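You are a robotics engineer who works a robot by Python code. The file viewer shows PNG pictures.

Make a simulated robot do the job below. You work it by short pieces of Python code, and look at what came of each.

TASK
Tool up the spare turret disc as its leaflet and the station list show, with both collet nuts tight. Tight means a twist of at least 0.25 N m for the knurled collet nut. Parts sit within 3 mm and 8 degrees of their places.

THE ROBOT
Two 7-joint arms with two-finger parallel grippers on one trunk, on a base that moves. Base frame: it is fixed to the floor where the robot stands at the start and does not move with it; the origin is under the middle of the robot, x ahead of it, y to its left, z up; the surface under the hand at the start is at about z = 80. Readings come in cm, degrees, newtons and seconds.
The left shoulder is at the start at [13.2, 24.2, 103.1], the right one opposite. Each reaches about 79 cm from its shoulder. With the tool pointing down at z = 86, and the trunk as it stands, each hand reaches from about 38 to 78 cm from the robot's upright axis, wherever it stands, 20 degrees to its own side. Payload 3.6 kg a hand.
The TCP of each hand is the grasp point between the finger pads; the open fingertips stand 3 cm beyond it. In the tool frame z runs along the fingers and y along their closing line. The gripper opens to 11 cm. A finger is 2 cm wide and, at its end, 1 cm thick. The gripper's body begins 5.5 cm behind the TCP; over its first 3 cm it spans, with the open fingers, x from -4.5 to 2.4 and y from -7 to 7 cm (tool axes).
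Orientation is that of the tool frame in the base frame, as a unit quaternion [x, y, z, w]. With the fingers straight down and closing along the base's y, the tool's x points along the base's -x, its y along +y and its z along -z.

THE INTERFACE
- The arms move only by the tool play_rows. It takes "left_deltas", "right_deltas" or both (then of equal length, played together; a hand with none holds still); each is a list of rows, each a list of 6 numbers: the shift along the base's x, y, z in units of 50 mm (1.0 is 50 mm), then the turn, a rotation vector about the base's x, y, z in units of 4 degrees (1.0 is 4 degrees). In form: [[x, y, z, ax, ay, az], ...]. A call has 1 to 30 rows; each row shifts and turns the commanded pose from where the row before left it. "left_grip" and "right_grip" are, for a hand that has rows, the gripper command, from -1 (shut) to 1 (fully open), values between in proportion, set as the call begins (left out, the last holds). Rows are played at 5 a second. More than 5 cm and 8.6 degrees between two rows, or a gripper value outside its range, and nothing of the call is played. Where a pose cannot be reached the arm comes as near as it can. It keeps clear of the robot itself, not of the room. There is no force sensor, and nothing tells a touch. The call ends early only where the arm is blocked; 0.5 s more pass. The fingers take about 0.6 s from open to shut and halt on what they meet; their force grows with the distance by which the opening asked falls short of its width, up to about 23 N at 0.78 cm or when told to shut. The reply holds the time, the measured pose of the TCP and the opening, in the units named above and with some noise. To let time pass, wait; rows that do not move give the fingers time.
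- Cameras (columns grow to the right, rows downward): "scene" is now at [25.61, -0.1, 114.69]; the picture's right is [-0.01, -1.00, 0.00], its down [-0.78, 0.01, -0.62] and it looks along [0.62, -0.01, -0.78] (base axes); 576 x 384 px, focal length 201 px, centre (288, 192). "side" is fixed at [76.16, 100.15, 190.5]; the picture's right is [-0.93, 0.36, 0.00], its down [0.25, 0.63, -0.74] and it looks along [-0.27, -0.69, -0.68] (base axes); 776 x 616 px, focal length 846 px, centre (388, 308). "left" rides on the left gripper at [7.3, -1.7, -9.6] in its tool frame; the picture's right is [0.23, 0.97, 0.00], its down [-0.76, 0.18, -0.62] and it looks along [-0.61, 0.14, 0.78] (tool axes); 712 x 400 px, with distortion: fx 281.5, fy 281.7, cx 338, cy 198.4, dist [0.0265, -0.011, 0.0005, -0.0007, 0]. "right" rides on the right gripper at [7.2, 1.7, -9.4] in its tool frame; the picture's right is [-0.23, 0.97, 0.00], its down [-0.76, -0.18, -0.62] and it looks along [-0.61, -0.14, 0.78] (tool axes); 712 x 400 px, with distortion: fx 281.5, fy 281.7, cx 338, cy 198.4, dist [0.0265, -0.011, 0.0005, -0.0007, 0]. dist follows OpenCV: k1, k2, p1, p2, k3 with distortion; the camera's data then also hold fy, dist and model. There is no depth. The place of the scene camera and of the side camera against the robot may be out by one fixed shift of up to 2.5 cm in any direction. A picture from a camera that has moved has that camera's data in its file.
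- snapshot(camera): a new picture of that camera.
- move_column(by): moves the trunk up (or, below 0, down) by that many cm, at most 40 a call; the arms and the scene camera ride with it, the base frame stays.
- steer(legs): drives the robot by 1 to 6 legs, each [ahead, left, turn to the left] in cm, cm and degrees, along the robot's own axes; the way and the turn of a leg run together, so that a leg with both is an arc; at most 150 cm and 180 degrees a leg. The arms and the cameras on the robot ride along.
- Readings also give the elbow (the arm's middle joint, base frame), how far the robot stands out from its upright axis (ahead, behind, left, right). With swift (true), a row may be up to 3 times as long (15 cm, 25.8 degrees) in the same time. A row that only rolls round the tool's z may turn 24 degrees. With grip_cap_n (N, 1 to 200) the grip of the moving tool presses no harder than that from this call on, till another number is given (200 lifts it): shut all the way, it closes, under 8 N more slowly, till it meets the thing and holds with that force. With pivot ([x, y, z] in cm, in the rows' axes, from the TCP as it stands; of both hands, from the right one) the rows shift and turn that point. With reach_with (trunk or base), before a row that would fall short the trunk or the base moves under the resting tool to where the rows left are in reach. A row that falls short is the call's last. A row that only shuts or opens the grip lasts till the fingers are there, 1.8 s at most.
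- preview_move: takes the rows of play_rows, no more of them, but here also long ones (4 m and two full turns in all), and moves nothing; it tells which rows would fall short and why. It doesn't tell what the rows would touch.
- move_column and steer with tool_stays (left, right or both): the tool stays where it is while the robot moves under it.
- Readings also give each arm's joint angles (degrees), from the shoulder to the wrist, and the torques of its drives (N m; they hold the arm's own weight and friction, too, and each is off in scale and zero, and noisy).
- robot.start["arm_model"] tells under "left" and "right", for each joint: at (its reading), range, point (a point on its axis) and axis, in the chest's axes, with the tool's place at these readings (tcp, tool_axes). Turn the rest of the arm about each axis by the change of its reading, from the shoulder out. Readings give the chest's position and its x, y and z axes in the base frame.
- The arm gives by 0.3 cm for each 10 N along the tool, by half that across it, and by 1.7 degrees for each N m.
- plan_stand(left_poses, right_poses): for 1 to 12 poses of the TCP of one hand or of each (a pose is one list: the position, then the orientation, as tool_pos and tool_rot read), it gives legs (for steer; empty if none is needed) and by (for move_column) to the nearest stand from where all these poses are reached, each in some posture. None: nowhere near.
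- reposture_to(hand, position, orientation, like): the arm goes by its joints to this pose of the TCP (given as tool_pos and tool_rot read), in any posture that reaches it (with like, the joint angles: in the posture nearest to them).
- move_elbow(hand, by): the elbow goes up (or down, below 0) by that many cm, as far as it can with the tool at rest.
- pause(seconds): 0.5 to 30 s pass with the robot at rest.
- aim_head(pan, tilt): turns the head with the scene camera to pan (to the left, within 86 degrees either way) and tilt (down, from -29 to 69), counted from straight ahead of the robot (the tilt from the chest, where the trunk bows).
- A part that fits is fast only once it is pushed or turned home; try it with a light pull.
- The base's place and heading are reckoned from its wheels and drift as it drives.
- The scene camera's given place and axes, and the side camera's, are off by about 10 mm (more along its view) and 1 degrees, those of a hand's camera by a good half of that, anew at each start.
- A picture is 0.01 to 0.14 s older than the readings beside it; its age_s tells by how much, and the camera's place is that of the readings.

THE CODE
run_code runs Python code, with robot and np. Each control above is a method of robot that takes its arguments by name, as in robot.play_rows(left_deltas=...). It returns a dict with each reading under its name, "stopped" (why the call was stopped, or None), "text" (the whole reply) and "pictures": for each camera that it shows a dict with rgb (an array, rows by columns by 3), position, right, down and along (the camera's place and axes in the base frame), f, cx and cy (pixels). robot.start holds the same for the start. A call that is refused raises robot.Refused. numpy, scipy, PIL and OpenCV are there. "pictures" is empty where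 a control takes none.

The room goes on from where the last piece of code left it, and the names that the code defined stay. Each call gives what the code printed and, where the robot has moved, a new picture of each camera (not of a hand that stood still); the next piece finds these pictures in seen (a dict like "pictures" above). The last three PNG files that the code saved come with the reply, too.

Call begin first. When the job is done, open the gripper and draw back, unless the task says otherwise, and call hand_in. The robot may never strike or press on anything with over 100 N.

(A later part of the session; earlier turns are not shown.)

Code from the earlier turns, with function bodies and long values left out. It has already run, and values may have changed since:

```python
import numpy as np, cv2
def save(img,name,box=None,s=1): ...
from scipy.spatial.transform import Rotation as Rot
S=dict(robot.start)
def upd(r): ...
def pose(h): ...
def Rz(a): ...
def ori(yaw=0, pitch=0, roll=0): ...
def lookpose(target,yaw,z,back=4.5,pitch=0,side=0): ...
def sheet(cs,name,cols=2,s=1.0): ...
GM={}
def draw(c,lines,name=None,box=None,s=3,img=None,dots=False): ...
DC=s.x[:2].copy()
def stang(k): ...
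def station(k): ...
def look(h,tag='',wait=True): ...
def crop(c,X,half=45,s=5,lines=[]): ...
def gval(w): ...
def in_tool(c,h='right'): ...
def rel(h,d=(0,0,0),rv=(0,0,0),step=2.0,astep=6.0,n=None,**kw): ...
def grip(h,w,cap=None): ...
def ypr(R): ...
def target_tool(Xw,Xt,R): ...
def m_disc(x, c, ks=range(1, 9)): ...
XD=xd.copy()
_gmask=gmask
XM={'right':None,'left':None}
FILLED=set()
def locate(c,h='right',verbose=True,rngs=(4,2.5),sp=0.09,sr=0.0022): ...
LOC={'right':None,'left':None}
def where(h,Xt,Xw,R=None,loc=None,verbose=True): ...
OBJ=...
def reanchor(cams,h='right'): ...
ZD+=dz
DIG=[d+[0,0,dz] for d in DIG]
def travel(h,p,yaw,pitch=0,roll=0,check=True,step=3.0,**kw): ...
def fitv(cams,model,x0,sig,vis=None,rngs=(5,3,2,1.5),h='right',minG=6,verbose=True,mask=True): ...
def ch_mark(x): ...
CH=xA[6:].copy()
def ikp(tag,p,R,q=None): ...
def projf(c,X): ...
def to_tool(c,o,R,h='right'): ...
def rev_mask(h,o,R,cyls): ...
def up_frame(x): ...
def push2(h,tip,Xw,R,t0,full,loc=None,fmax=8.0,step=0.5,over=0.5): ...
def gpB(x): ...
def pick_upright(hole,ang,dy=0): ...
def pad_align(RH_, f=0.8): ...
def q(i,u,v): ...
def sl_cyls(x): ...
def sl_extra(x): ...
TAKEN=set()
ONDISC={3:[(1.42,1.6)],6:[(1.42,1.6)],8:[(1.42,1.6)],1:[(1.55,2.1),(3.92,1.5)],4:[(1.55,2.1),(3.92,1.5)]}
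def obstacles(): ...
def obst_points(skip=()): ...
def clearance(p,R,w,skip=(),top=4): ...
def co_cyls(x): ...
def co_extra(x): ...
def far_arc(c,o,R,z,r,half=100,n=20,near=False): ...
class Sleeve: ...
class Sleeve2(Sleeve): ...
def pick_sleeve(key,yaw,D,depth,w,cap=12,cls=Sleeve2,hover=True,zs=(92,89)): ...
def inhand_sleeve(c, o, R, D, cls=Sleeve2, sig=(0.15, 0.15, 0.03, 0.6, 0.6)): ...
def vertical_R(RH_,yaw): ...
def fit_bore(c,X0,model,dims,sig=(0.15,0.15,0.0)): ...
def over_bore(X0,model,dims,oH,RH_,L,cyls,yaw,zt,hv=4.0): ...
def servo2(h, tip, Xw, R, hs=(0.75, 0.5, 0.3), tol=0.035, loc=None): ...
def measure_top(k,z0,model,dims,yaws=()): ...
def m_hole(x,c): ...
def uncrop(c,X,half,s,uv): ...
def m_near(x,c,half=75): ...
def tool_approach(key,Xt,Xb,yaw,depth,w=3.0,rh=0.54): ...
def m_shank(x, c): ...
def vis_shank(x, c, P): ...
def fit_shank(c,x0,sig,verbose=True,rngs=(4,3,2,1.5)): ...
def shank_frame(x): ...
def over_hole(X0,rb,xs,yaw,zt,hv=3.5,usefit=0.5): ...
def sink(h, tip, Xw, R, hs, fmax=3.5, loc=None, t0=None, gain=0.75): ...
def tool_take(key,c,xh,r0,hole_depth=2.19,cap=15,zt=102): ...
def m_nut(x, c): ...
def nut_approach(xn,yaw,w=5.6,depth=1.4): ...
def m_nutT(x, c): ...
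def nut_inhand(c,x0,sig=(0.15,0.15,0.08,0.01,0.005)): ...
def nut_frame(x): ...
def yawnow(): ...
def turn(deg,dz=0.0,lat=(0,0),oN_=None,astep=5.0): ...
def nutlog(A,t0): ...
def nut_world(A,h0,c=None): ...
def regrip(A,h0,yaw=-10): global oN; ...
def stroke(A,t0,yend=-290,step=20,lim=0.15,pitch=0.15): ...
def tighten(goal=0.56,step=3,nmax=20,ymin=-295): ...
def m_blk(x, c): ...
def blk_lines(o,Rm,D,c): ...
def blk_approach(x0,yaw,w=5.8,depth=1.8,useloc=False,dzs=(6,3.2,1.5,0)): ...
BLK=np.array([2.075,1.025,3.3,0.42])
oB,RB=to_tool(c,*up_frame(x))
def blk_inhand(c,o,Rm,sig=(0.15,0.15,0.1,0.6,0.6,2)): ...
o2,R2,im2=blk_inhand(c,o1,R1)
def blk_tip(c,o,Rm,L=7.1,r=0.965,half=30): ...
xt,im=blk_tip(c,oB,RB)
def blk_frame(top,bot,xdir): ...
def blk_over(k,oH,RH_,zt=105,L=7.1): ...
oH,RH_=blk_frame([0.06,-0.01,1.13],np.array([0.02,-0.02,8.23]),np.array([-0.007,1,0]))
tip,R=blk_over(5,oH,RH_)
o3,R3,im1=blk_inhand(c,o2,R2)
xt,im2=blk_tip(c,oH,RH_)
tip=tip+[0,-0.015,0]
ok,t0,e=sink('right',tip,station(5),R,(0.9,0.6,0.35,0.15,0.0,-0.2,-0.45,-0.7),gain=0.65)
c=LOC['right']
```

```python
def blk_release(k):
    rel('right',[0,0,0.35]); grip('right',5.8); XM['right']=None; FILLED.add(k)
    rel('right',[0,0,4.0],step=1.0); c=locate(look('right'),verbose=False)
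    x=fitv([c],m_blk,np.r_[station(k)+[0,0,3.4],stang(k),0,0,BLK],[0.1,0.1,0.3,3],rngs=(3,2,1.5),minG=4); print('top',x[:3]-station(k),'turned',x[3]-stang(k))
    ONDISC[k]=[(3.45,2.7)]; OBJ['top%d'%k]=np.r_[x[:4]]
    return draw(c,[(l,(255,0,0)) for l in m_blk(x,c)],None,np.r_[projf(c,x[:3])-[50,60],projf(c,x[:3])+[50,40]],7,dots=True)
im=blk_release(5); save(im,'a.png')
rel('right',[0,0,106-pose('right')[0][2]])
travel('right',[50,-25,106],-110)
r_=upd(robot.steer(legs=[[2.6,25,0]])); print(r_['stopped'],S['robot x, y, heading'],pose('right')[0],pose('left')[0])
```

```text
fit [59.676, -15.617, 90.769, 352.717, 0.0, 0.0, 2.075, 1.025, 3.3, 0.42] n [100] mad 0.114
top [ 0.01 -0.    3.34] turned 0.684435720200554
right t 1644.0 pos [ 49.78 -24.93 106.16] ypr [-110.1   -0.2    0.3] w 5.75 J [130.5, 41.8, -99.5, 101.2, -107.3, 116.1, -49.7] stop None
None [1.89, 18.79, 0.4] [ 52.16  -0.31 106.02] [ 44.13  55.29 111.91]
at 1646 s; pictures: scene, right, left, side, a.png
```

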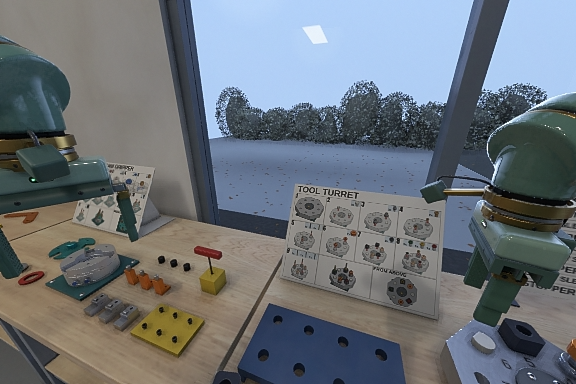

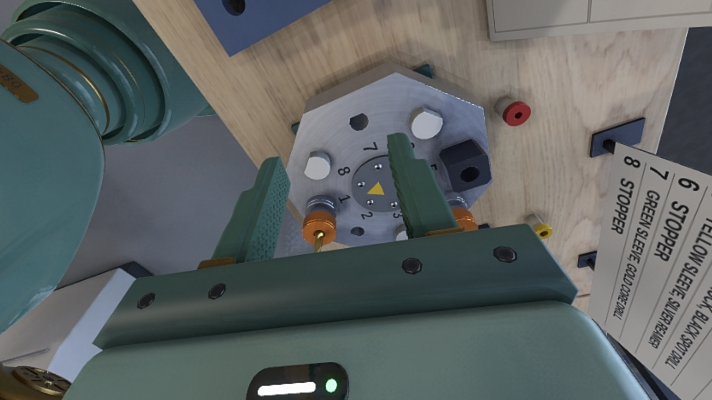

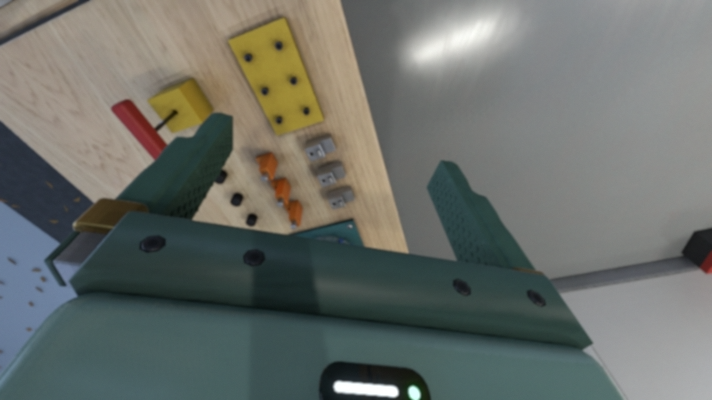

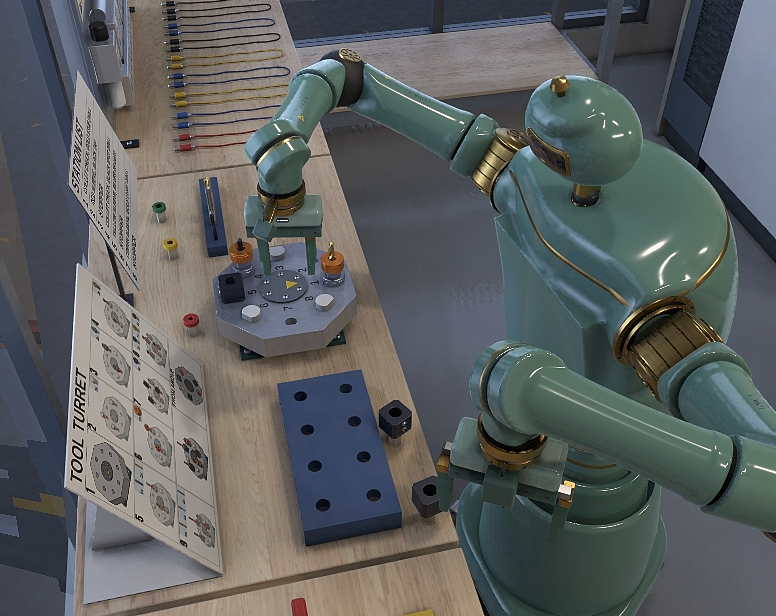

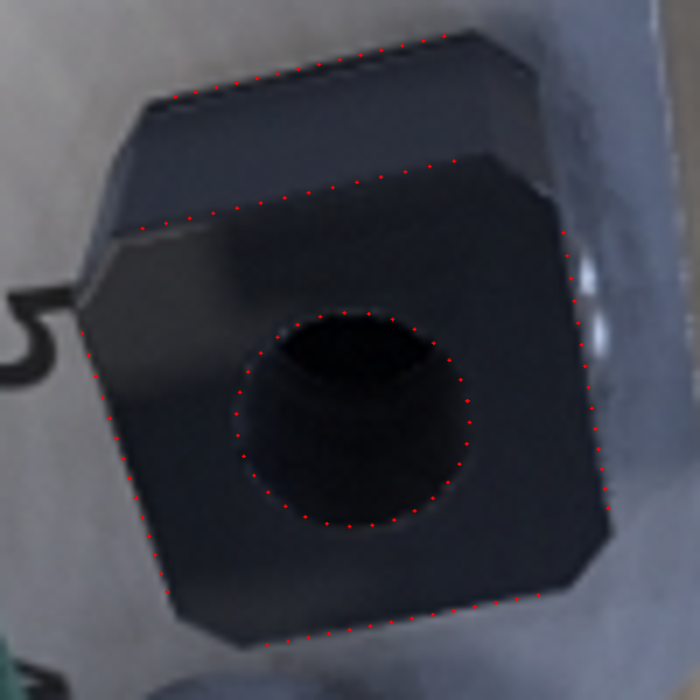

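```python
def do_reanchor(yaws=(-90,-150,-210),z=104):
    GM['right']=_gmask('right',11); cs=[]
    for yaw in yaws:
        p,_=lookpose(DC,yaw,z,4)
        if travel('right',p,yaw,grip=1.0): cs.append(look('right'))
    reanchor(cs)
    out=[]
    for c in cs:
        cl=locate(c,verbose=False); out.append(np.r_[cl['position']-c['position']])
    print(np.array(out))
    sheet([crop(c,np.r_[DC,ZD],110,3,[(l,(255,0,0)) for l in m_disc(XD,None,[k for k in range(1,9) if k not in FILLED])+DIG]) for c in cs],'a.png',3)
print(XD)
do_reanchor()
```

```text
[ 9.14  1.05  0.78 87.43 12.39]
right t 1647.7 pos [ 50.6  -10.8  104.12] ypr [-89.9   0.    0.2] w 10.99 J [134.5, 57.2, -106.8, 106.4, -110.4, 116.5, -81.1] stop None
right t 1651.0 pos [ 54.03 -12.45 104.01] ypr [-150.2   -0.1   -0.2] w 10.99 J [128.9, 55.1, -102.3, 96.9, -115.0, 119.9, -29.0] stop None
right t 1653.7 pos [ 54.12 -16.18 103.95] ypr [150.   -0.    0.1] w 10.99 J [125.5, 59.2, -97.8, 94.9, -121.7, 125.3, 22.2] stop None
fit [-0.059, 0.122, 0.028, -0.004, -0.002, 0.001] n [395] mad 0.081
fit [-0.063, 0.056, -0.011, -0.002, -0.002, 0.001] n [398] mad 0.085
fit [0.037, -0.038, 0.065, 0.001, 0.001, -0.001] n [387] mad 0.084
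[[-0.1  -0.19  0.07 -0.2  -0.12  0.07]
 [-0.14 -0.23 -0.02 -0.11 -0.09  0.04]
 [-0.08 -0.16  0.07  0.03  0.03 -0.05]]
disc [ 50.51 -14.54] 172.05268367025022
[[ 0.04 -0.07 -0.05]
 [ 0.06 -0.01  0.02]
 [-0.02 -0.02 -0.08]]
at 1654 s; pictures: scene, right, left, side, a.png
```

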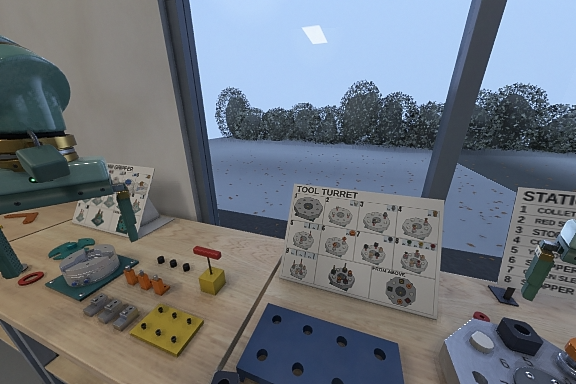

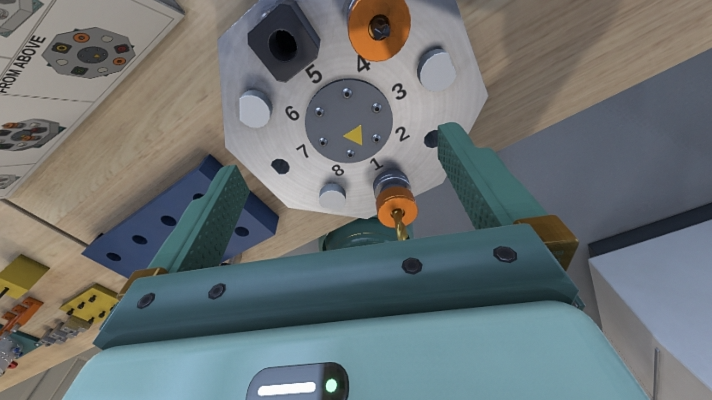

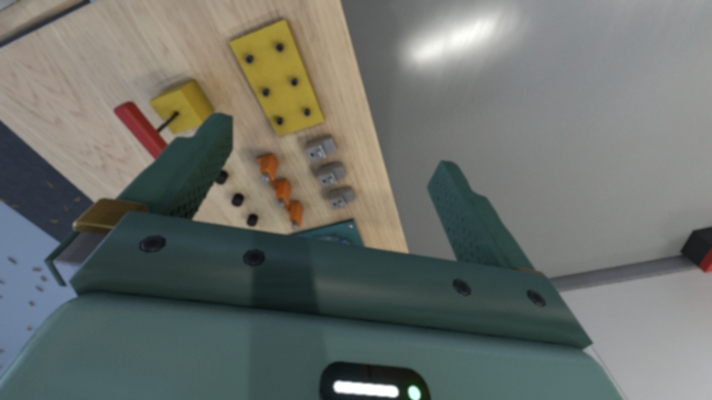

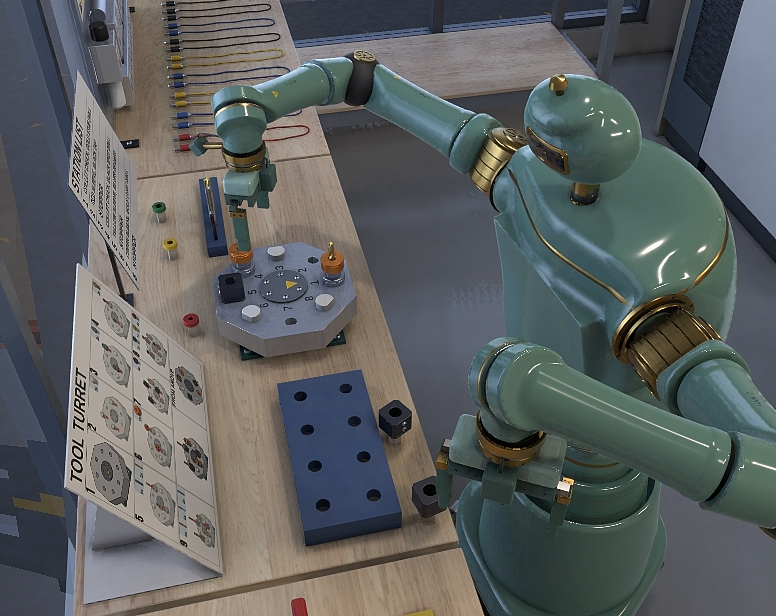

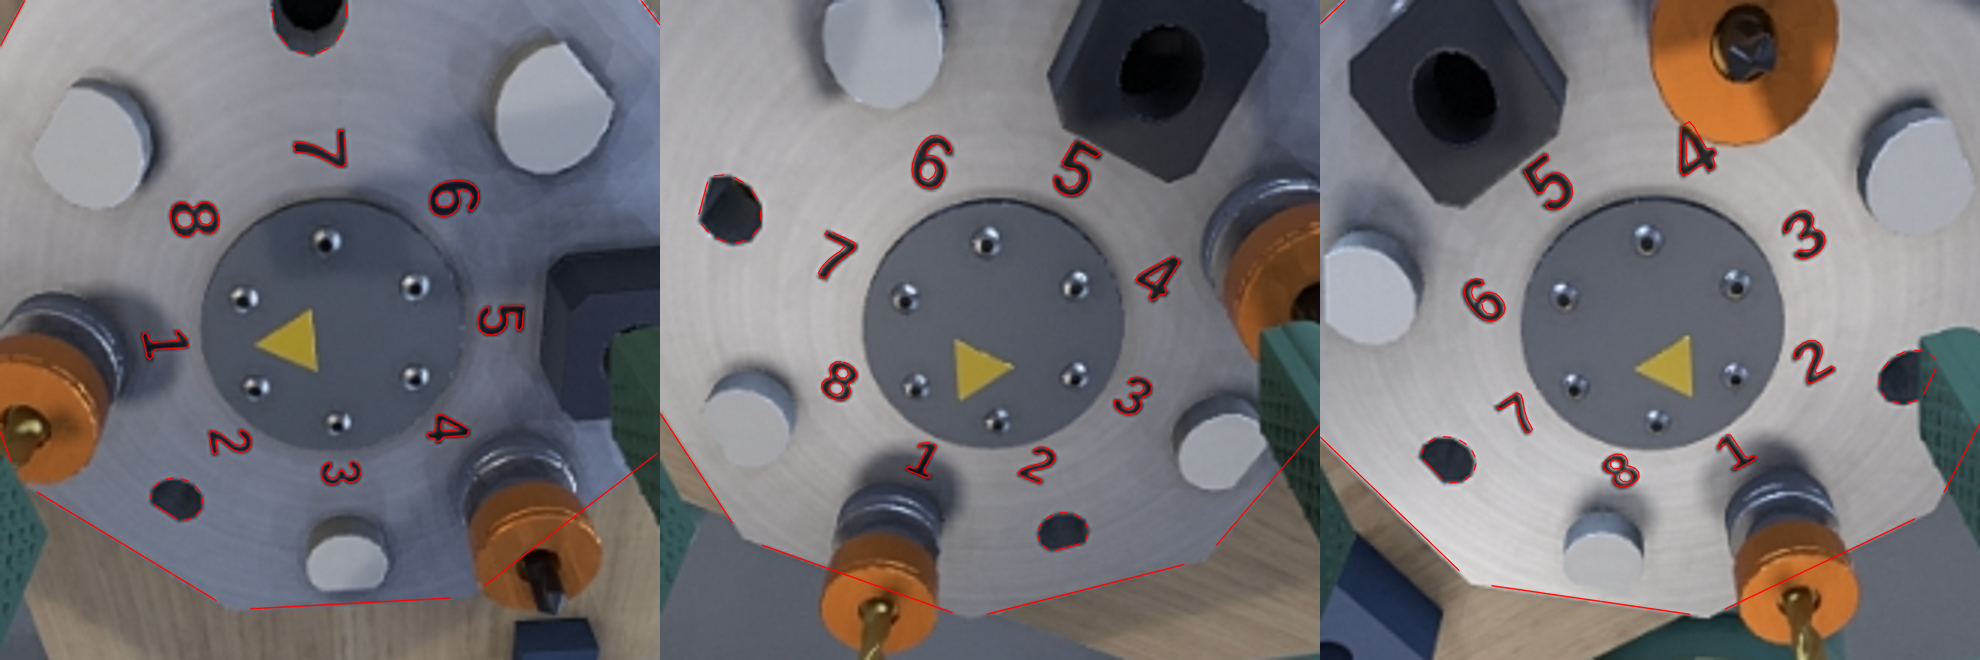

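```python
b2=np.array(OBJ['b2'][:3])
travel('right',[50,2,104],-200,grip=gval(5.8))
CB=[]
for yaw in (-165,-249.4):
    p,R_=lookpose(b2,yaw,97,0.0)
    if travel('right',[p[0],p[1],101],yaw): CB.append(look('right'))
x=fitv(CB,m_blk,np.r_[b2[:2],87.07,OBJ['b2'][3],0,0,BLK],[0.5,0.5,0,5],rngs=(7,5,3,2,1.5),minG=4); XB2=x
sheet([crop(c,x[:3]-[0,0,1],45,8,[([x[:3]+Rz(x[3]).apply([2.6,0,0])],(0,255,0))]+[(l,(255,0,0)) for l in m_blk(x,c)]) for c in CB],'a.png')
```

```text
right t 1656.1 pos [ 50.2    2.03 104.07] ypr [160.    0.2   0. ] w 5.77 J [120.1, 40.2, -88.5, 106.3, -115.5, 121.7, 46.1] stop None
right t 1658.0 pos [ 41.89  19.56 100.96] ypr [-165.3   -0.     0. ] w 5.77 J [115.6, 12.6, -85.3, 108.3, -113.6, 114.0, 44.7] stop None
right t 1661.5 pos [ 42.29  20.16 101.03] ypr [110.5  -0.    0. ] w 5.77 J [108.9, 10.7, -78.5, 106.7, -124.4, 125.0, 123.5] stop None
fit [42.221, 19.954, 87.07, 110.421, 0.0, 0.0, 2.075, 1.025, 3.3, 0.42] n [87, 100] mad 0.251
at 1662 s; pictures: scene, right, side, a.png
```

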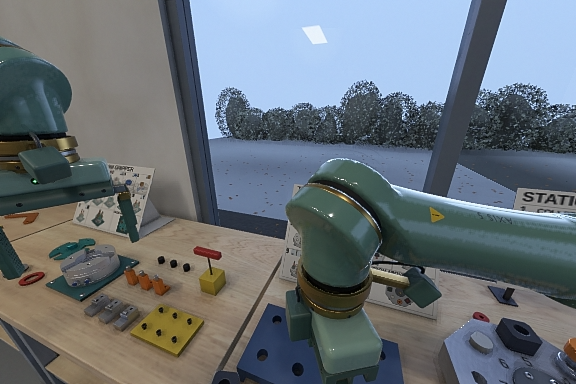

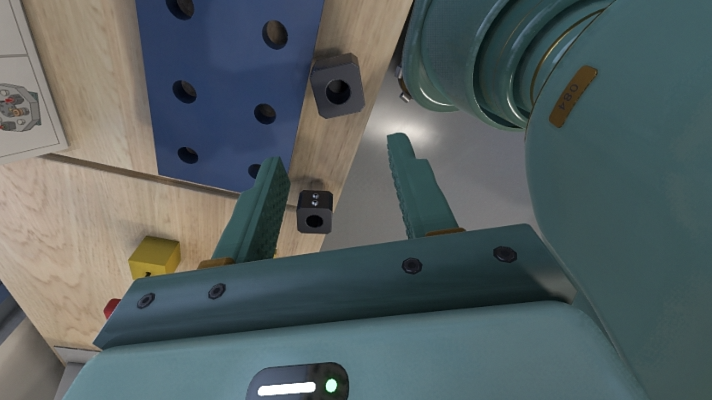

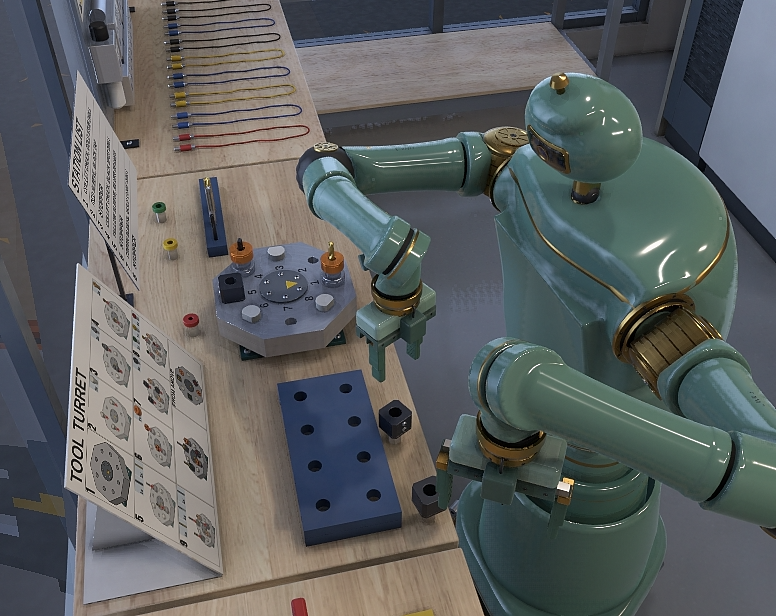

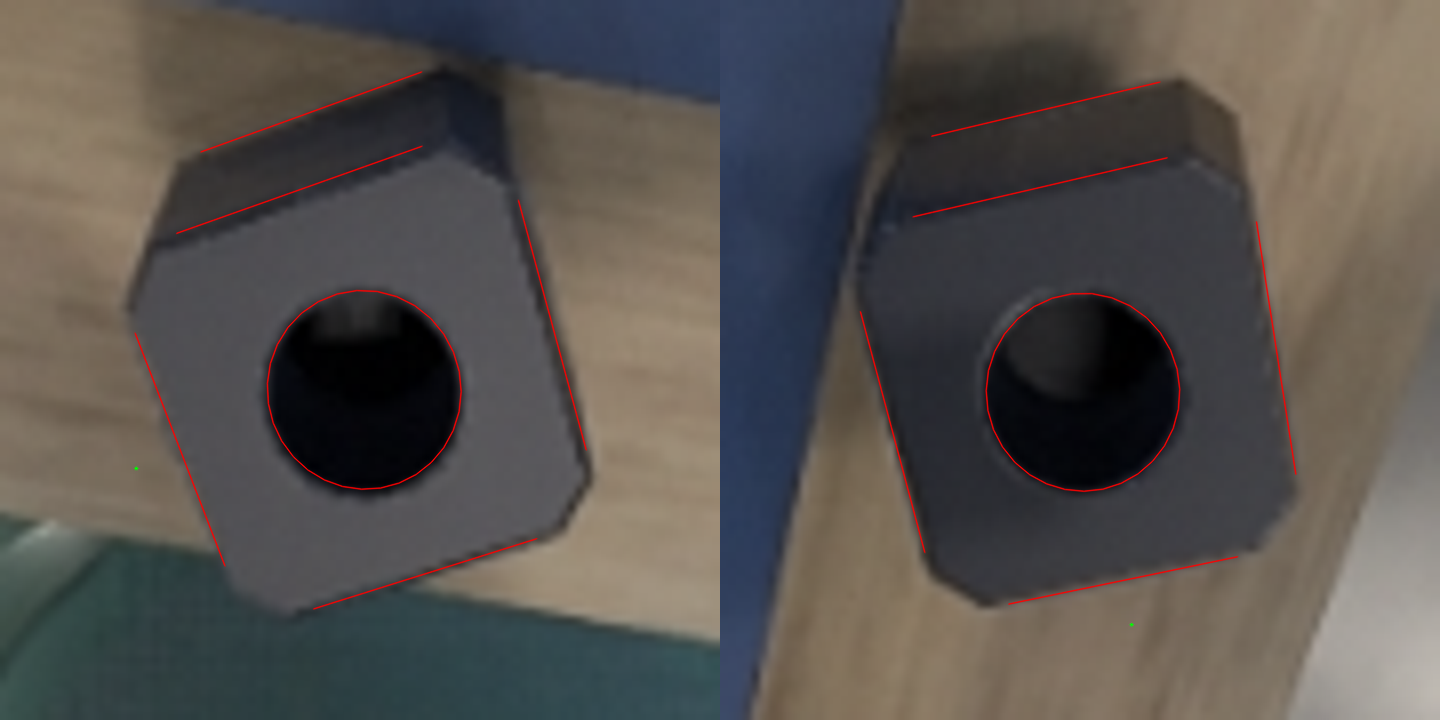

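```python
def blk_pick(key,x0,yaw):
    cs,x=blk_approach(x0,yaw); c=cs[-1]
    x=fitv([c],m_blk,x,[0.3,0.3,0.08,2],rngs=(3,2,1.5),minG=4); oB,RB=to_tool(c,*up_frame(x)); print('pre',oB,np.round(RB,3).tolist())
    im0=draw(c,[(l,(255,0,0)) for l in m_blk(x,c)],None,(275,95,400,225),5,dots=True)
    if abs(oB[1])>0.16 or abs(oB[0])>0.3: save(im0,'a.png'); print('off centre'); return
    print('w',grip('right',0,cap=200)); TAKEN.add(key)
    rel('right',[0,0,1.5],step=0.4); rel('right',[0,0,8],step=1.0); c=look('right')
    o1,R1,im1=blk_inhand(c,oB,RB,sig=(0.1,0.15,0.05,0.3,0.3,2)); print('held',o1,np.round(R1,3).tolist())
    xt,im2=blk_tip(c,np.array([oB[0],o1[1],oB[2]]),RB)
    sheet([im0,im1,im2],'a.png',3)
    return oB,RB,o1,R1,xt
rb=blk_pick('b2',XB2,-249.6)
```

```text
right t 1662.4 pos [ 42.08  19.96 100.97] ypr [110.8   0.    0.2] w 5.77 J [108.9, 11.0, -78.5, 107.1, -124.4, 125.0, 123.4] stop None
6 [ 42.27  19.98  87.07 110.3 ] [-0.02  0.1   7.05]
3.2 [ 42.12  20.01  87.07 110.27] [ 0.1  -0.06  4.68]
1.5 [ 42.16  20.    87.07 110.27] [-0.02 -0.1   2.72]
0 [ 42.14  19.87  87.07 110.12] [0.03 0.06 0.96]
fit [42.149, 19.851, 87.105, 110.375, 0.0, 0.0, 2.075, 1.025, 3.3, 0.42] n [99] mad 0.108
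pre [0.06 0.06 0.93] [[-1.0, 0.003, 0.002], [0.003, 1.0, -0.005], [-0.002, -0.005, -1.0]]
w 4.18
fit [0.041, -0.028, 0.976, -0.035, 0.169, -0.019] n [73] mad 0.108
held [ 0.04 -0.03  0.98] [[-1.0, 0.002, -0.001], [0.002, 1.0, -0.004], [0.001, -0.004, -1.0]]
fit [0.037, -0.019, 7.907] n [12] mad 0.05
pred [0.05 0.   7.91] seen [ 0.04 -0.02  7.91]
at 1675 s; pictures: scene, right, side
```

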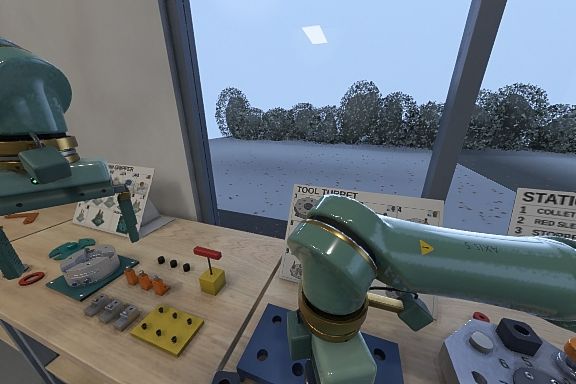

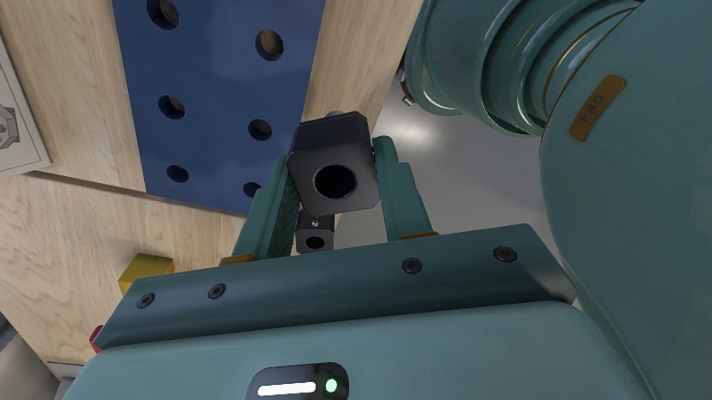

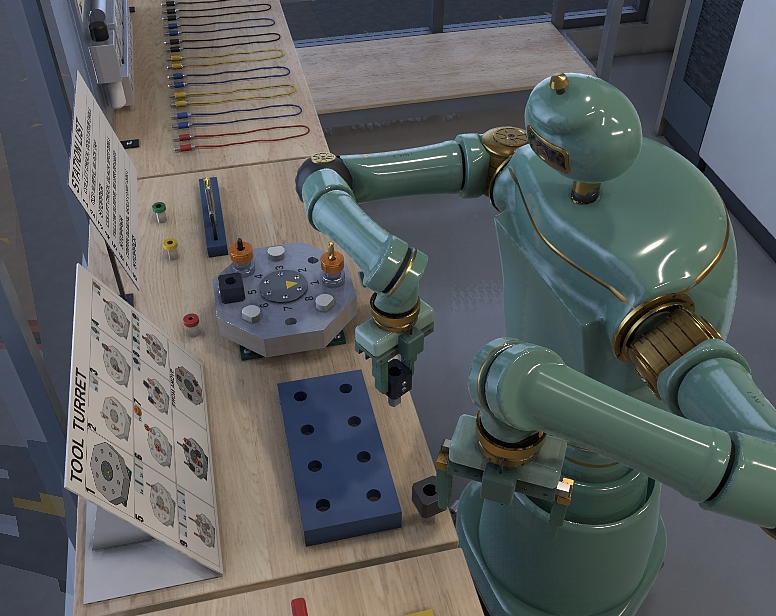

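```python
print(S['right_elbow'])
def blk_pose(rb):
    oB,RB,o1,R1,xt=rb
    top=np.array([(oB[0]+o1[0])/2,o1[1],(oB[2]+o1[2])/2]); bot=np.array([(xt[0]+top[0]-RB[0,2]*7.1)/2,(xt[1]+top[1])/2,top[2]+7.1])
    print('top',top,'bottom',bot); return blk_frame(top,bot,R1[:,0])
def blk_insert(k,rb,via=None):
    oH,RH_=blk_pose(rb)
    tip,R=blk_over(k,oH,RH_)
    ok,t0,e=sink('right',tip,station(k),R,(0.9,0.6,0.35,0.15,0.0,-0.2,-0.45,-0.7),gain=0.65)
    d=None
    if ok: d,cmd=push2('right',tip,station(k),R,t0,3.7,fmax=9.0,step=0.5,over=0.6)
    c=LOC['right']; save(crop(c,station(k)+[0,0,2],70,5,[]),'a.png')
    return tip,R,d
tip,R,d=blk_insert(7,rb)
```

```text
[43.34, -8.69, 112.67]
top [ 0.05 -0.03  0.95] bottom [ 0.04 -0.02  8.05]
yaw 81.92046523255927 [(1.45, 'disc', 'tip+'), (1.55, 'st8_0', 'tip+'), (1.57, 'st6_0', 'tip-'), (4.41, 'st1_3', 'cam')]
right t 1678.4 pos [ 51.78  -5.57 105.01] ypr [82.1 -0.2  0.1] w 4.18 J [118.2, 49.6, -84.5, 103.4, -124.1, 131.4, 106.2] stop None
  need [0.059, 0.237, -5.113] rot [-0.04 -0.26 -0.3 ] tq [15.85, -2.37, 11.38, -0.98, -0.02, 0.0, 0.0]
  need [0.049, -0.081, -2.208] rot [-0.01  0.15  0.1 ] tq [16.23, -0.75, 11.88, -0.82, -0.02, -0.03, -0.02]
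  need [0.055, 0.068, -0.799] rot [-0.05  0.14  0.11] tq [16.18, -0.29, 11.92, -0.67, -0.04, -0.02, 0.02]
  h 0.79 lat [0.033, 0.027] F [ 0.5 -0.6  0.3] rot [-0.01  0.2   0.12]
  h 0.69 lat [-0.045, 0.034] F [ 1.8  0.4 -0.9] rot [-0.01  0.16  0.12]
  h 0.27 lat [0.028, -0.025] F [ 1.7 -0.1 -0.9] rot [-0.01  0.17  0.13]
  h 0.17 lat [-0.048, -0.019] F [ 1.4  0.  -0. ] rot [-0.06  0.21  0.08]
  h -0.02 lat [-0.0, 0.051] F [ 1.  -0.5 -0.3] rot [-0.02  0.21  0.16]
  h -0.12 lat [0.008, 0.024] F [ 2.8 -0.4 -0.4] rot [0.07 0.3  0.13]
  h -0.39 lat [0.005, 0.024] F [ 1.9 -0.4 -0.6] rot [-0.03  0.26  0.14]
  h -0.83 lat [-0.003, 0.034] F [ 0.3 -1.5 -1.5] rot [-0.03  0.03  0.17]
  cmd 1.33 depth 1.32 lat [0.005, 0.028] F [ 3.  -1.2 -1. ] rot [0.05 0.3  0.13]
  cmd 1.83 depth 1.76 lat [0.006, 0.02] F [ 0.9 -3.8  0.8] rot [0.16 0.02 0.12]
  cmd 2.33 depth 2.22 lat [0.002, 0.021] F [ 1.  -3.2  0.7] rot [0.18 0.12 0.14]
  cmd 2.83 depth 2.8 lat [0.001, 0.027] F [ 3.2  2.1 -2.4] rot [-0.16  0.07  0.1 ]
  cmd 3.33 depth 3.36 lat [-0.002, 0.031] F [ 6.7  4.2 -2.1] rot [-0.2   0.33  0.16]
  cmd 3.6 depth 3.59 lat [0.001, 0.028] F [ 3.2 -1.6 -1. ] rot [0.11 0.15 0.16]
  cmd 3.75 depth 3.63 lat [-0.004, 0.028] F [ 2.8 -1.8  0.3] rot [0.12 0.12 0.2 ]
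  cmd 3.9 depth 3.64 lat [0.003, 0.007] F [2.8 0.6 2. ] rot [-0.14  0.09  0.14]
  cmd 4.05 depth 3.64 lat [-0.0, 0.007] F [ 1.3 -0.6  7.8] rot [-0.23  0.07  0.18]
  cmd 4.2 depth 3.64 lat [-0.003, 0.006] F [ 0.3 -4.8 13.9] rot [-0.21  0.1   0.2 ]
at 1716 s; pictures: scene, right, side, a.png
```

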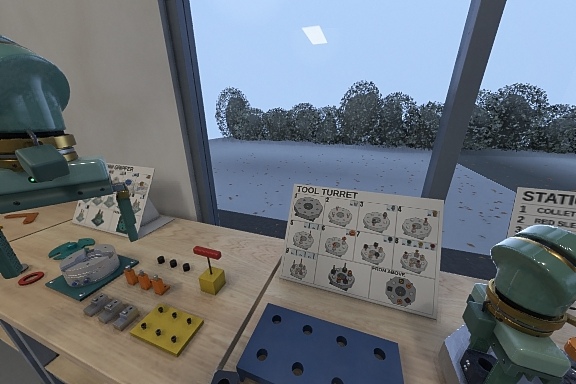

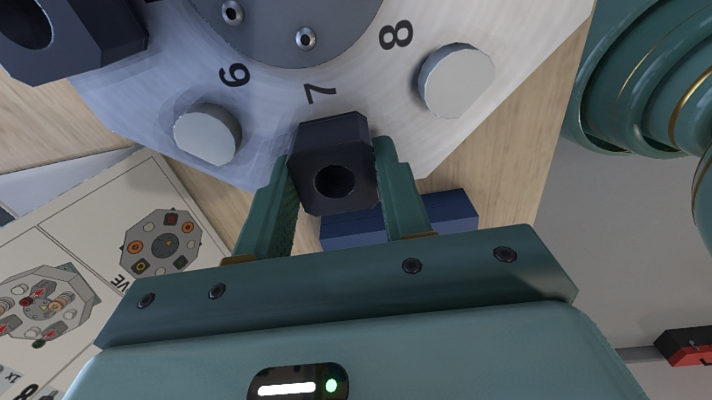

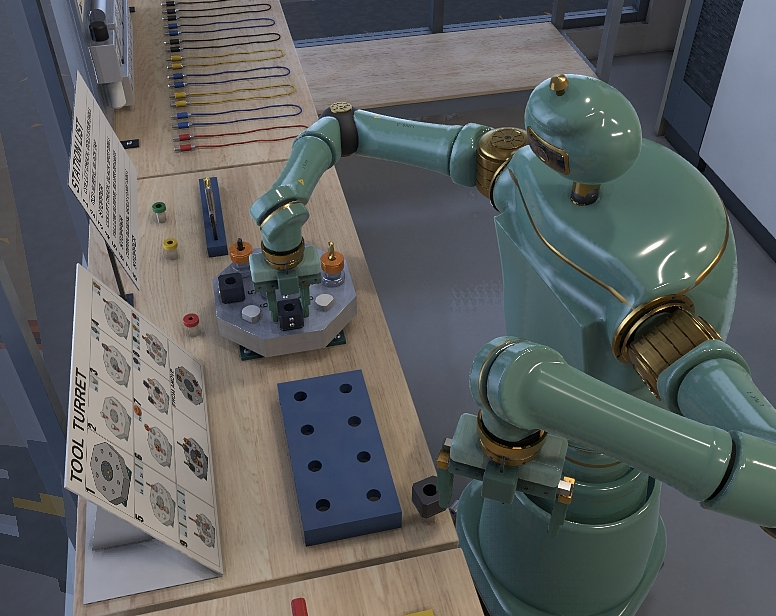

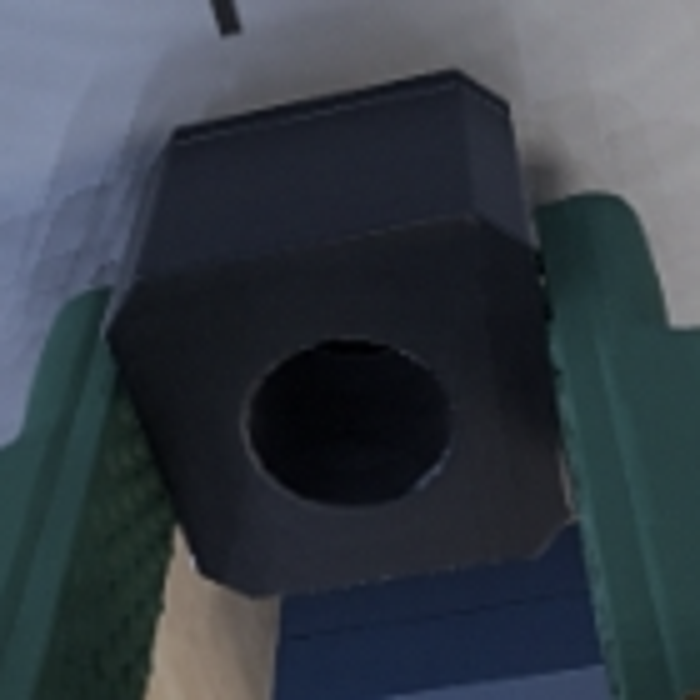

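```python
rel('right',[0,0,0.15]); im=blk_release(7)
for yaw in (-143,-233,-53): print(yaw,clearance(station(2)+[0,0,3.4+1.2],ori(yaw),5.8,()))
rel('right',[0,0,104-pose('right')[0][2]])
b3=np.array(OBJ['b3'][:3])
travel('right',[46,15,103],-200)
CB=[]
for yaw in (-172,):
    if travel('right',[b3[0],b3[1],100],yaw): CB.append(look('right'))
x=fitv(CB,m_blk,np.r_[b3[:2],87.07,OBJ['b3'][3],0,0,BLK],[0.5,0.5,0,5],rngs=(7,5,3,2,1.5),minG=4); XB3=x
sheet([im]+[crop(c,x[:3]-[0,0,1],45,8,[([x[:3]+Rz(x[3]).apply([2.6,0,0])],(0,255,0))]+[(l,(255,0,0)) for l in m_blk(x,c)]) for c in CB],'a.png')
```

```text
fit [51.753, -5.5, 90.831, 441.728, 0.0, 0.0, 2.075, 1.025, 3.3, 0.42] n [101] mad 0.109
top [-0.02 -0.01  3.41] turned -0.3242976735955949
-143 [(0.34, 'st1_2', 'fing-'), (0.97, 'st1_1', 'fing-'), (0.99, 'st1_0', 'tip-'), (1.2, 'st1_3', 'body')]
-233 [(1.38, 'hub', 'tip-'), (1.6, 'disc', 'tip+'), (1.9, 'st1_3', 'body'), (3.33, 'st1_0', 'tip-')]
-53 [(1.38, 'hub', 'tip+'), (1.6, 'disc', 'tip+'), (2.7, 'st1_3', 'cam'), (3.33, 'st1_0', 'tip+')]
right t 1723.5 pos [ 46.28  15.2  102.91] ypr [160.2  -0.2   0.5] w 5.79 J [116.9, 19.7, -84.4, 104.6, -115.6, 119.7, 65.9] stop None
right t 1725.4 pos [ 42.8   35.26 100.01] ypr [-172.3   -0.1   -0.1] w 5.79 J [116.8, -16.6, -87.9, 73.7, -113.6, 112.2, 46.9] stop None
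fit [42.808, 35.269, 87.07, -84.594, 0.0, 0.0, 2.075, 1.025, 3.3, 0.42] n [100] mad 0.14
at 1726 s; pictures: scene, right, side, a.png
```

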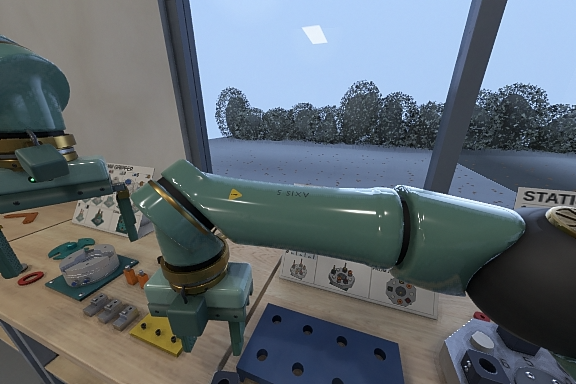

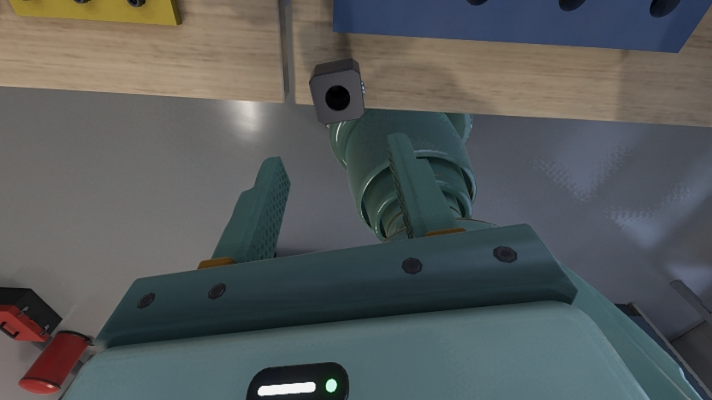

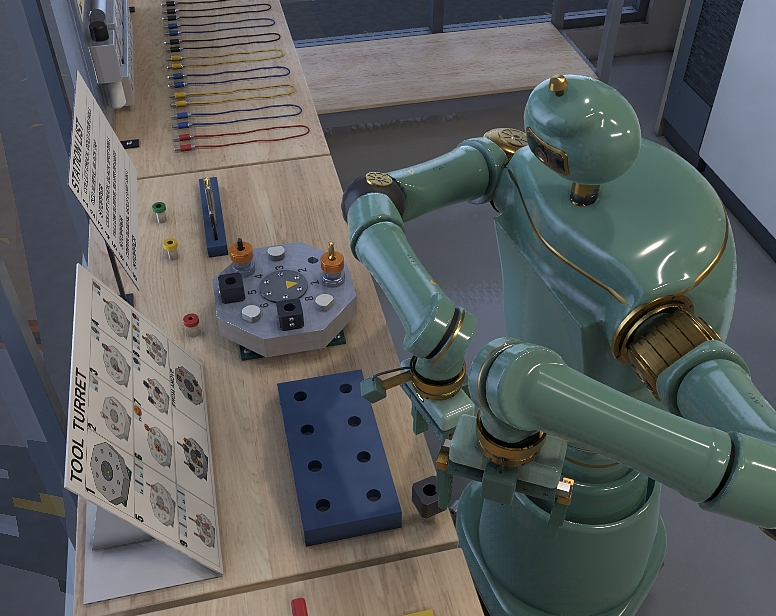

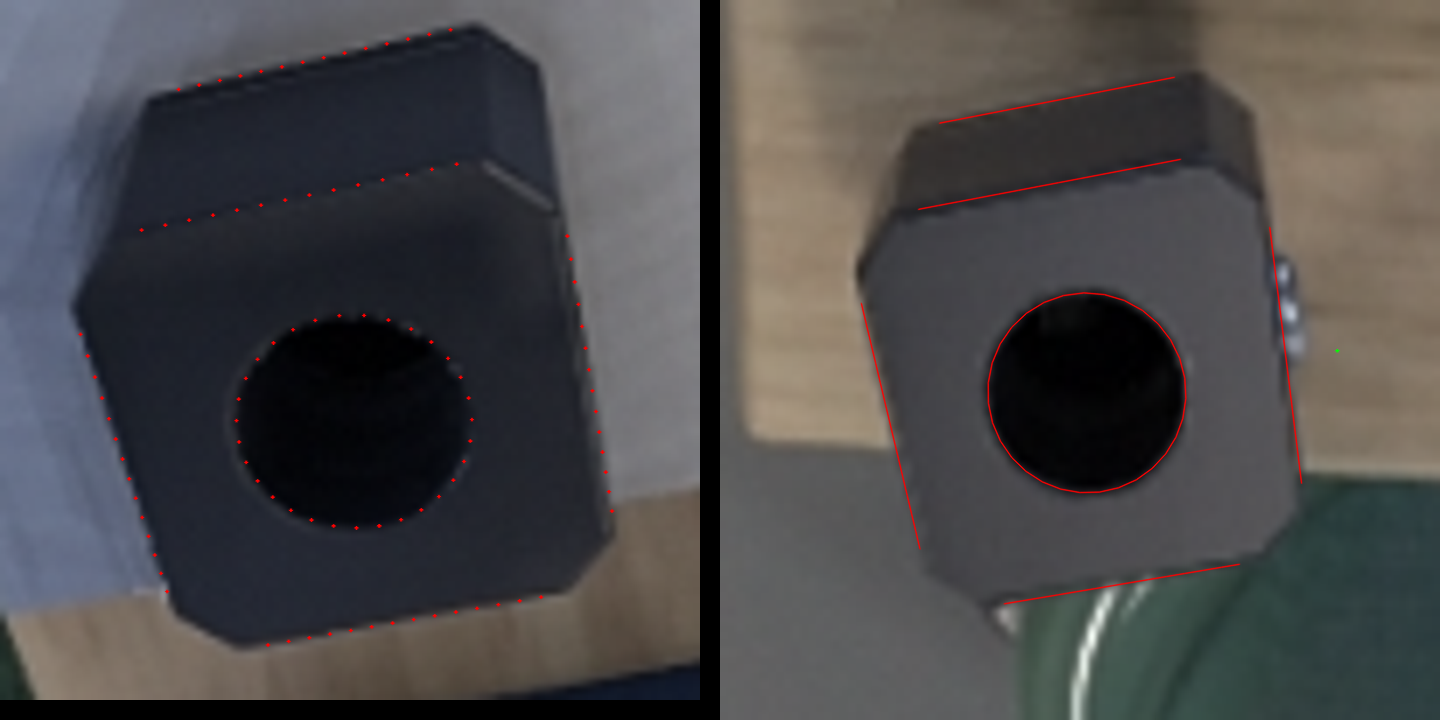

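```python
print(S['right_elbow']); print(ikp('right',[XB3[0],XB3[1],88.2],ori(-174.6)))
t=robot.preview_move(right_deltas=[[0,0,-12/5,0,0,-2.4/4]])['text']; print(t)
if t.startswith('every'):
    rb=blk_pick('b3',XB3,-174.6)
print(S['right_elbow'])
```

```text
[40.44, 6.45, 117.62]
right [ 109.  -17. -102.   76. -110.   94.   59.] err 0.0 margin 6 elbow [ 41.13   6.87 112.58] wrist [ 42.81  35.26 107.19]
[ 108.69  -17.32 -101.72   76.18 -109.56   93.71   58.96]
every row is in reach
right t 1726.5 pos [42.73 35.2  99.97] ypr [-174.2   -0.    -0.2] w 5.79 J [116.7, -16.2, -87.6, 74.4, -113.8, 112.2, 48.9] stop None
6 [ 42.82  35.33  87.07 -85.03] [0.03 0.04 7.11]
3.2 [ 42.88  35.38  87.07 -85.06] [0.02 0.04 4.49]
1.5 [ 42.85  35.28  87.07 -85.12] [-0.01 -0.05  2.74]
0 [ 42.87  35.35  87.07 -84.92] [-0.08 -0.    1.1 ]
fit [42.87, 35.355, 87.072, -84.87, 0.0, 0.0, 2.075, 1.025, 3.3, 0.42] n [96] mad 0.094
pre [-0.08 -0.    1.09] [[0.004, 1.0, -0.002], [1.0, -0.004, -0.003], [-0.003, -0.002, -1.0]]
w 4.17
fit [-0.032, -0.033, 1.069, 0.497, 0.143, -0.013] n [74] mad 0.09
held [-0.03 -0.03  1.07] [[0.004, 1.0, -0.011], [1.0, -0.004, -0.0], [-0.0, -0.011, -1.0]]
fit [-0.007, -0.028, 8.074] n [12] mad 0.036
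pred [-0.07 -0.01  8.07] seen [-0.01 -0.03  8.07]
[40.92, 6.82, 115.92]
at 1739 s; pictures: scene, right, side
```

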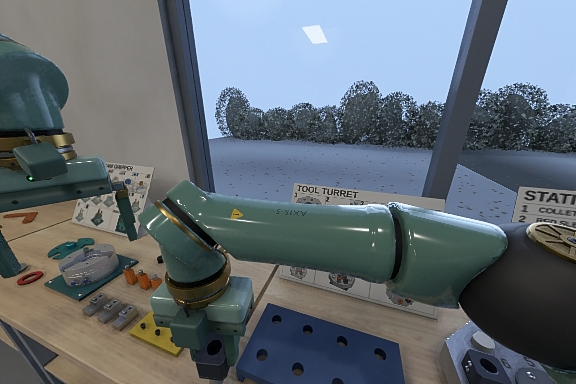

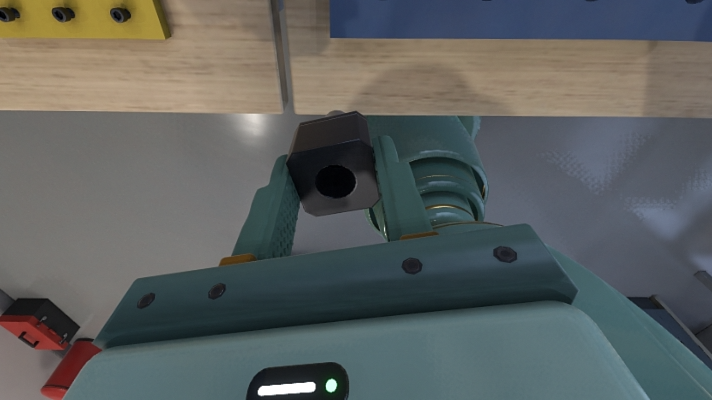

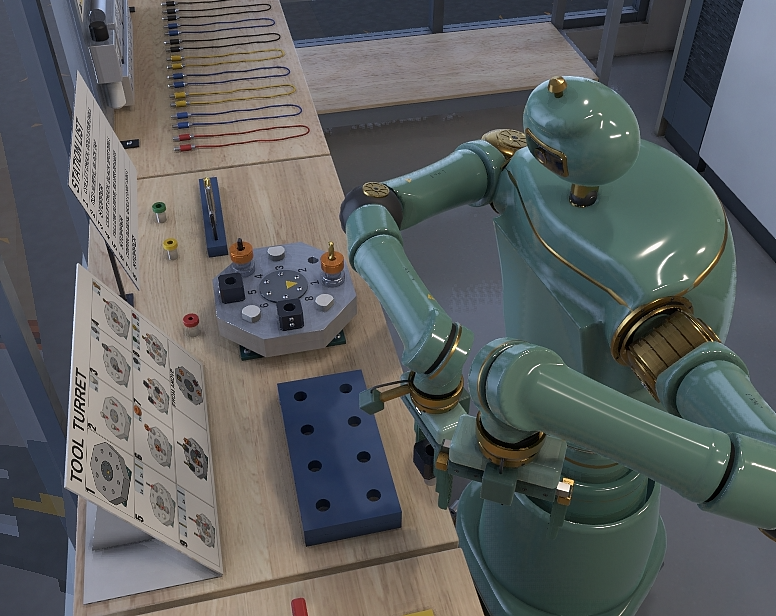

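```python
def blk_insert(k,rb,zt=105):
    oH,RH_=blk_pose(rb)
    tip,R=blk_over(k,oH,RH_,zt=zt)
    ok,t0,e=sink('right',tip,station(k),R,(0.9,0.6,0.35,0.15,0.0,-0.2,-0.45,-0.7),gain=0.65)
    d=None
    if ok: d,cmd=push2('right',tip,station(k),R,t0,3.7,fmax=7.5,step=0.5,over=0.6)
    c=LOC['right']; save(crop(c,station(k)+[0,0,2],70,5,[]),'a.png')
    return tip,R,d
ok=travel('right',[45,22,104],-180) and travel('right',[49,2,109],-210) and travel('right',[49,-16,109],-233)
if ok: tip,R,d=blk_insert(2,rb,zt=109)
```

```text
right t 1740.0 pos [ 45.18  21.91 103.88] ypr [-180.    -0.    -0.2] w 4.17 J [119.5, 8.4, -84.7, 96.5, -112.4, 117.1, 50.8] stop None
right t 1741.9 pos [ 48.81   1.79 109.07] ypr [149.7  -0.    0. ] w 4.17 J [127.9, 40.2, -88.3, 105.1, -112.1, 127.2, 52.9] stop None
right t 1743.6 pos [ 49.38 -15.73 108.91] ypr [127.3   0.1   0.1] w 4.17 J [135.8, 62.8, -99.1, 102.3, -121.5, 135.4, 43.5] stop None
top [-0.06 -0.03  1.08] bottom [-0.02 -0.03  8.18]
yaw 126.82911377445787 [(1.47, 'hub', 'tip-'), (1.58, 'disc', 'tip+'), (1.97, 'st1_3', 'body'), (3.38, 'st1_0', 'tip-')]
right t 1745.2 pos [ 43.03 -20.04 109.05] ypr [126.9  -0.1   0.1] w 4.17 J [144.7, 75.4, -103.0, 112.1, -127.2, 144.9, 35.1] stop None
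  need [0.184, -0.019, -8.894] rot [ 0.38 -0.02 -0.08] tq [9.94, -10.12, 10.51, -1.78, -0.1, -0.04, 0.04]
  need [-0.058, 0.169, -2.244] rot [-0.23  0.31 -0.1 ] tq [10.38, -7.44, 10.99, -1.43, -0.08, -0.05, 0.01]
  need [0.061, -0.112, -0.97] rot [-0.07 -0.24  0.39] tq [10.1, -7.03, 11.17, -0.81, -0.06, 0.01, 0.04]
  h 0.91 lat [0.074, -0.017] F [ 1.5  0.9 -0.3] rot [-0.11 -0.2   0.39]
  h 0.67 lat [-0.025, -0.03] F [ 2.8  2.1 -1.3] rot [-0.09 -0.22  0.37]
  h 0.42 lat [-0.028, 0.031] F [ 2.2  1.3 -1.2] rot [-0.12 -0.22  0.38]
  h 0.05 lat [0.028, 0.118] F [ 2.4  1.4 -1.4] rot [-0.1  -0.18  0.38]
  h -0.04 lat [0.027, -0.018] F [ 5.5  2.3 -3.1] rot [-0.1  -0.23  0.36]
  h -0.14 lat [-0.015, -0.002] F [ 3.   2.1 -1.5] rot [-0.12 -0.26  0.38]
  h -0.51 lat [0.018, -0.009] F [ 2.7  2.8 -3.4] rot [ 0.19 -0.23  0.37]
  h -0.7 lat [0.019, 0.006] F [ 7.6  4.4 -3.5] rot [0.15 0.08 0.34]
  cmd 1.2 depth 1.16 lat [0.019, -0.001] F [ 2.1 -0.7 -1.4] rot [ 0.53 -0.17  0.36]
  cmd 1.7 depth 1.67 lat [0.025, -0.001] F [ 2.1 -0.5 -1.5] rot [ 0.57 -0.18  0.39]
  cmd 2.2 depth 2.15 lat [0.033, -0.0] F [ 0.8 -1.9 -0.3] rot [ 0.53 -0.36  0.42]
  cmd 2.7 depth 2.63 lat [0.036, -0.006] F [ 2.2  2.5 -1.7] rot [ 0.38 -0.38  0.35]
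  cmd 3.2 depth 2.98 lat [0.037, 0.001] F [ 2.2 -1.7  0.6] rot [ 0.49 -0.32  0.41]
  cmd 3.6 depth 3.36 lat [0.04, -0.006] F [ 2.3  1.6 -1.2] rot [ 0.37 -0.33  0.38]
  cmd 3.75 depth 3.52 lat [0.04, -0.005] F [ 4.   2.  -2.1] rot [ 0.36 -0.3   0.41]
  cmd 3.9 depth 3.68 lat [0.036, -0.012] F [ 4.6  2.1 -1.2] rot [ 0.32 -0.26  0.43]
  cmd 4.05 depth 3.72 lat [0.032, -0.02] F [1.9 1.5 1.7] rot [ 0.32 -0.23  0.47]
  cmd 4.2 depth 3.74 lat [0.03, -0.015] F [1.9 0.6 4.3] rot [ 0.31 -0.17  0.45]
  cmd 4.35 depth 3.74 lat [0.03, -0.013] F [ 0.5 -2.8 11.2] rot [ 0.34 -0.13  0.45]
at 1784 s; pictures: scene, right, side, a.png
```

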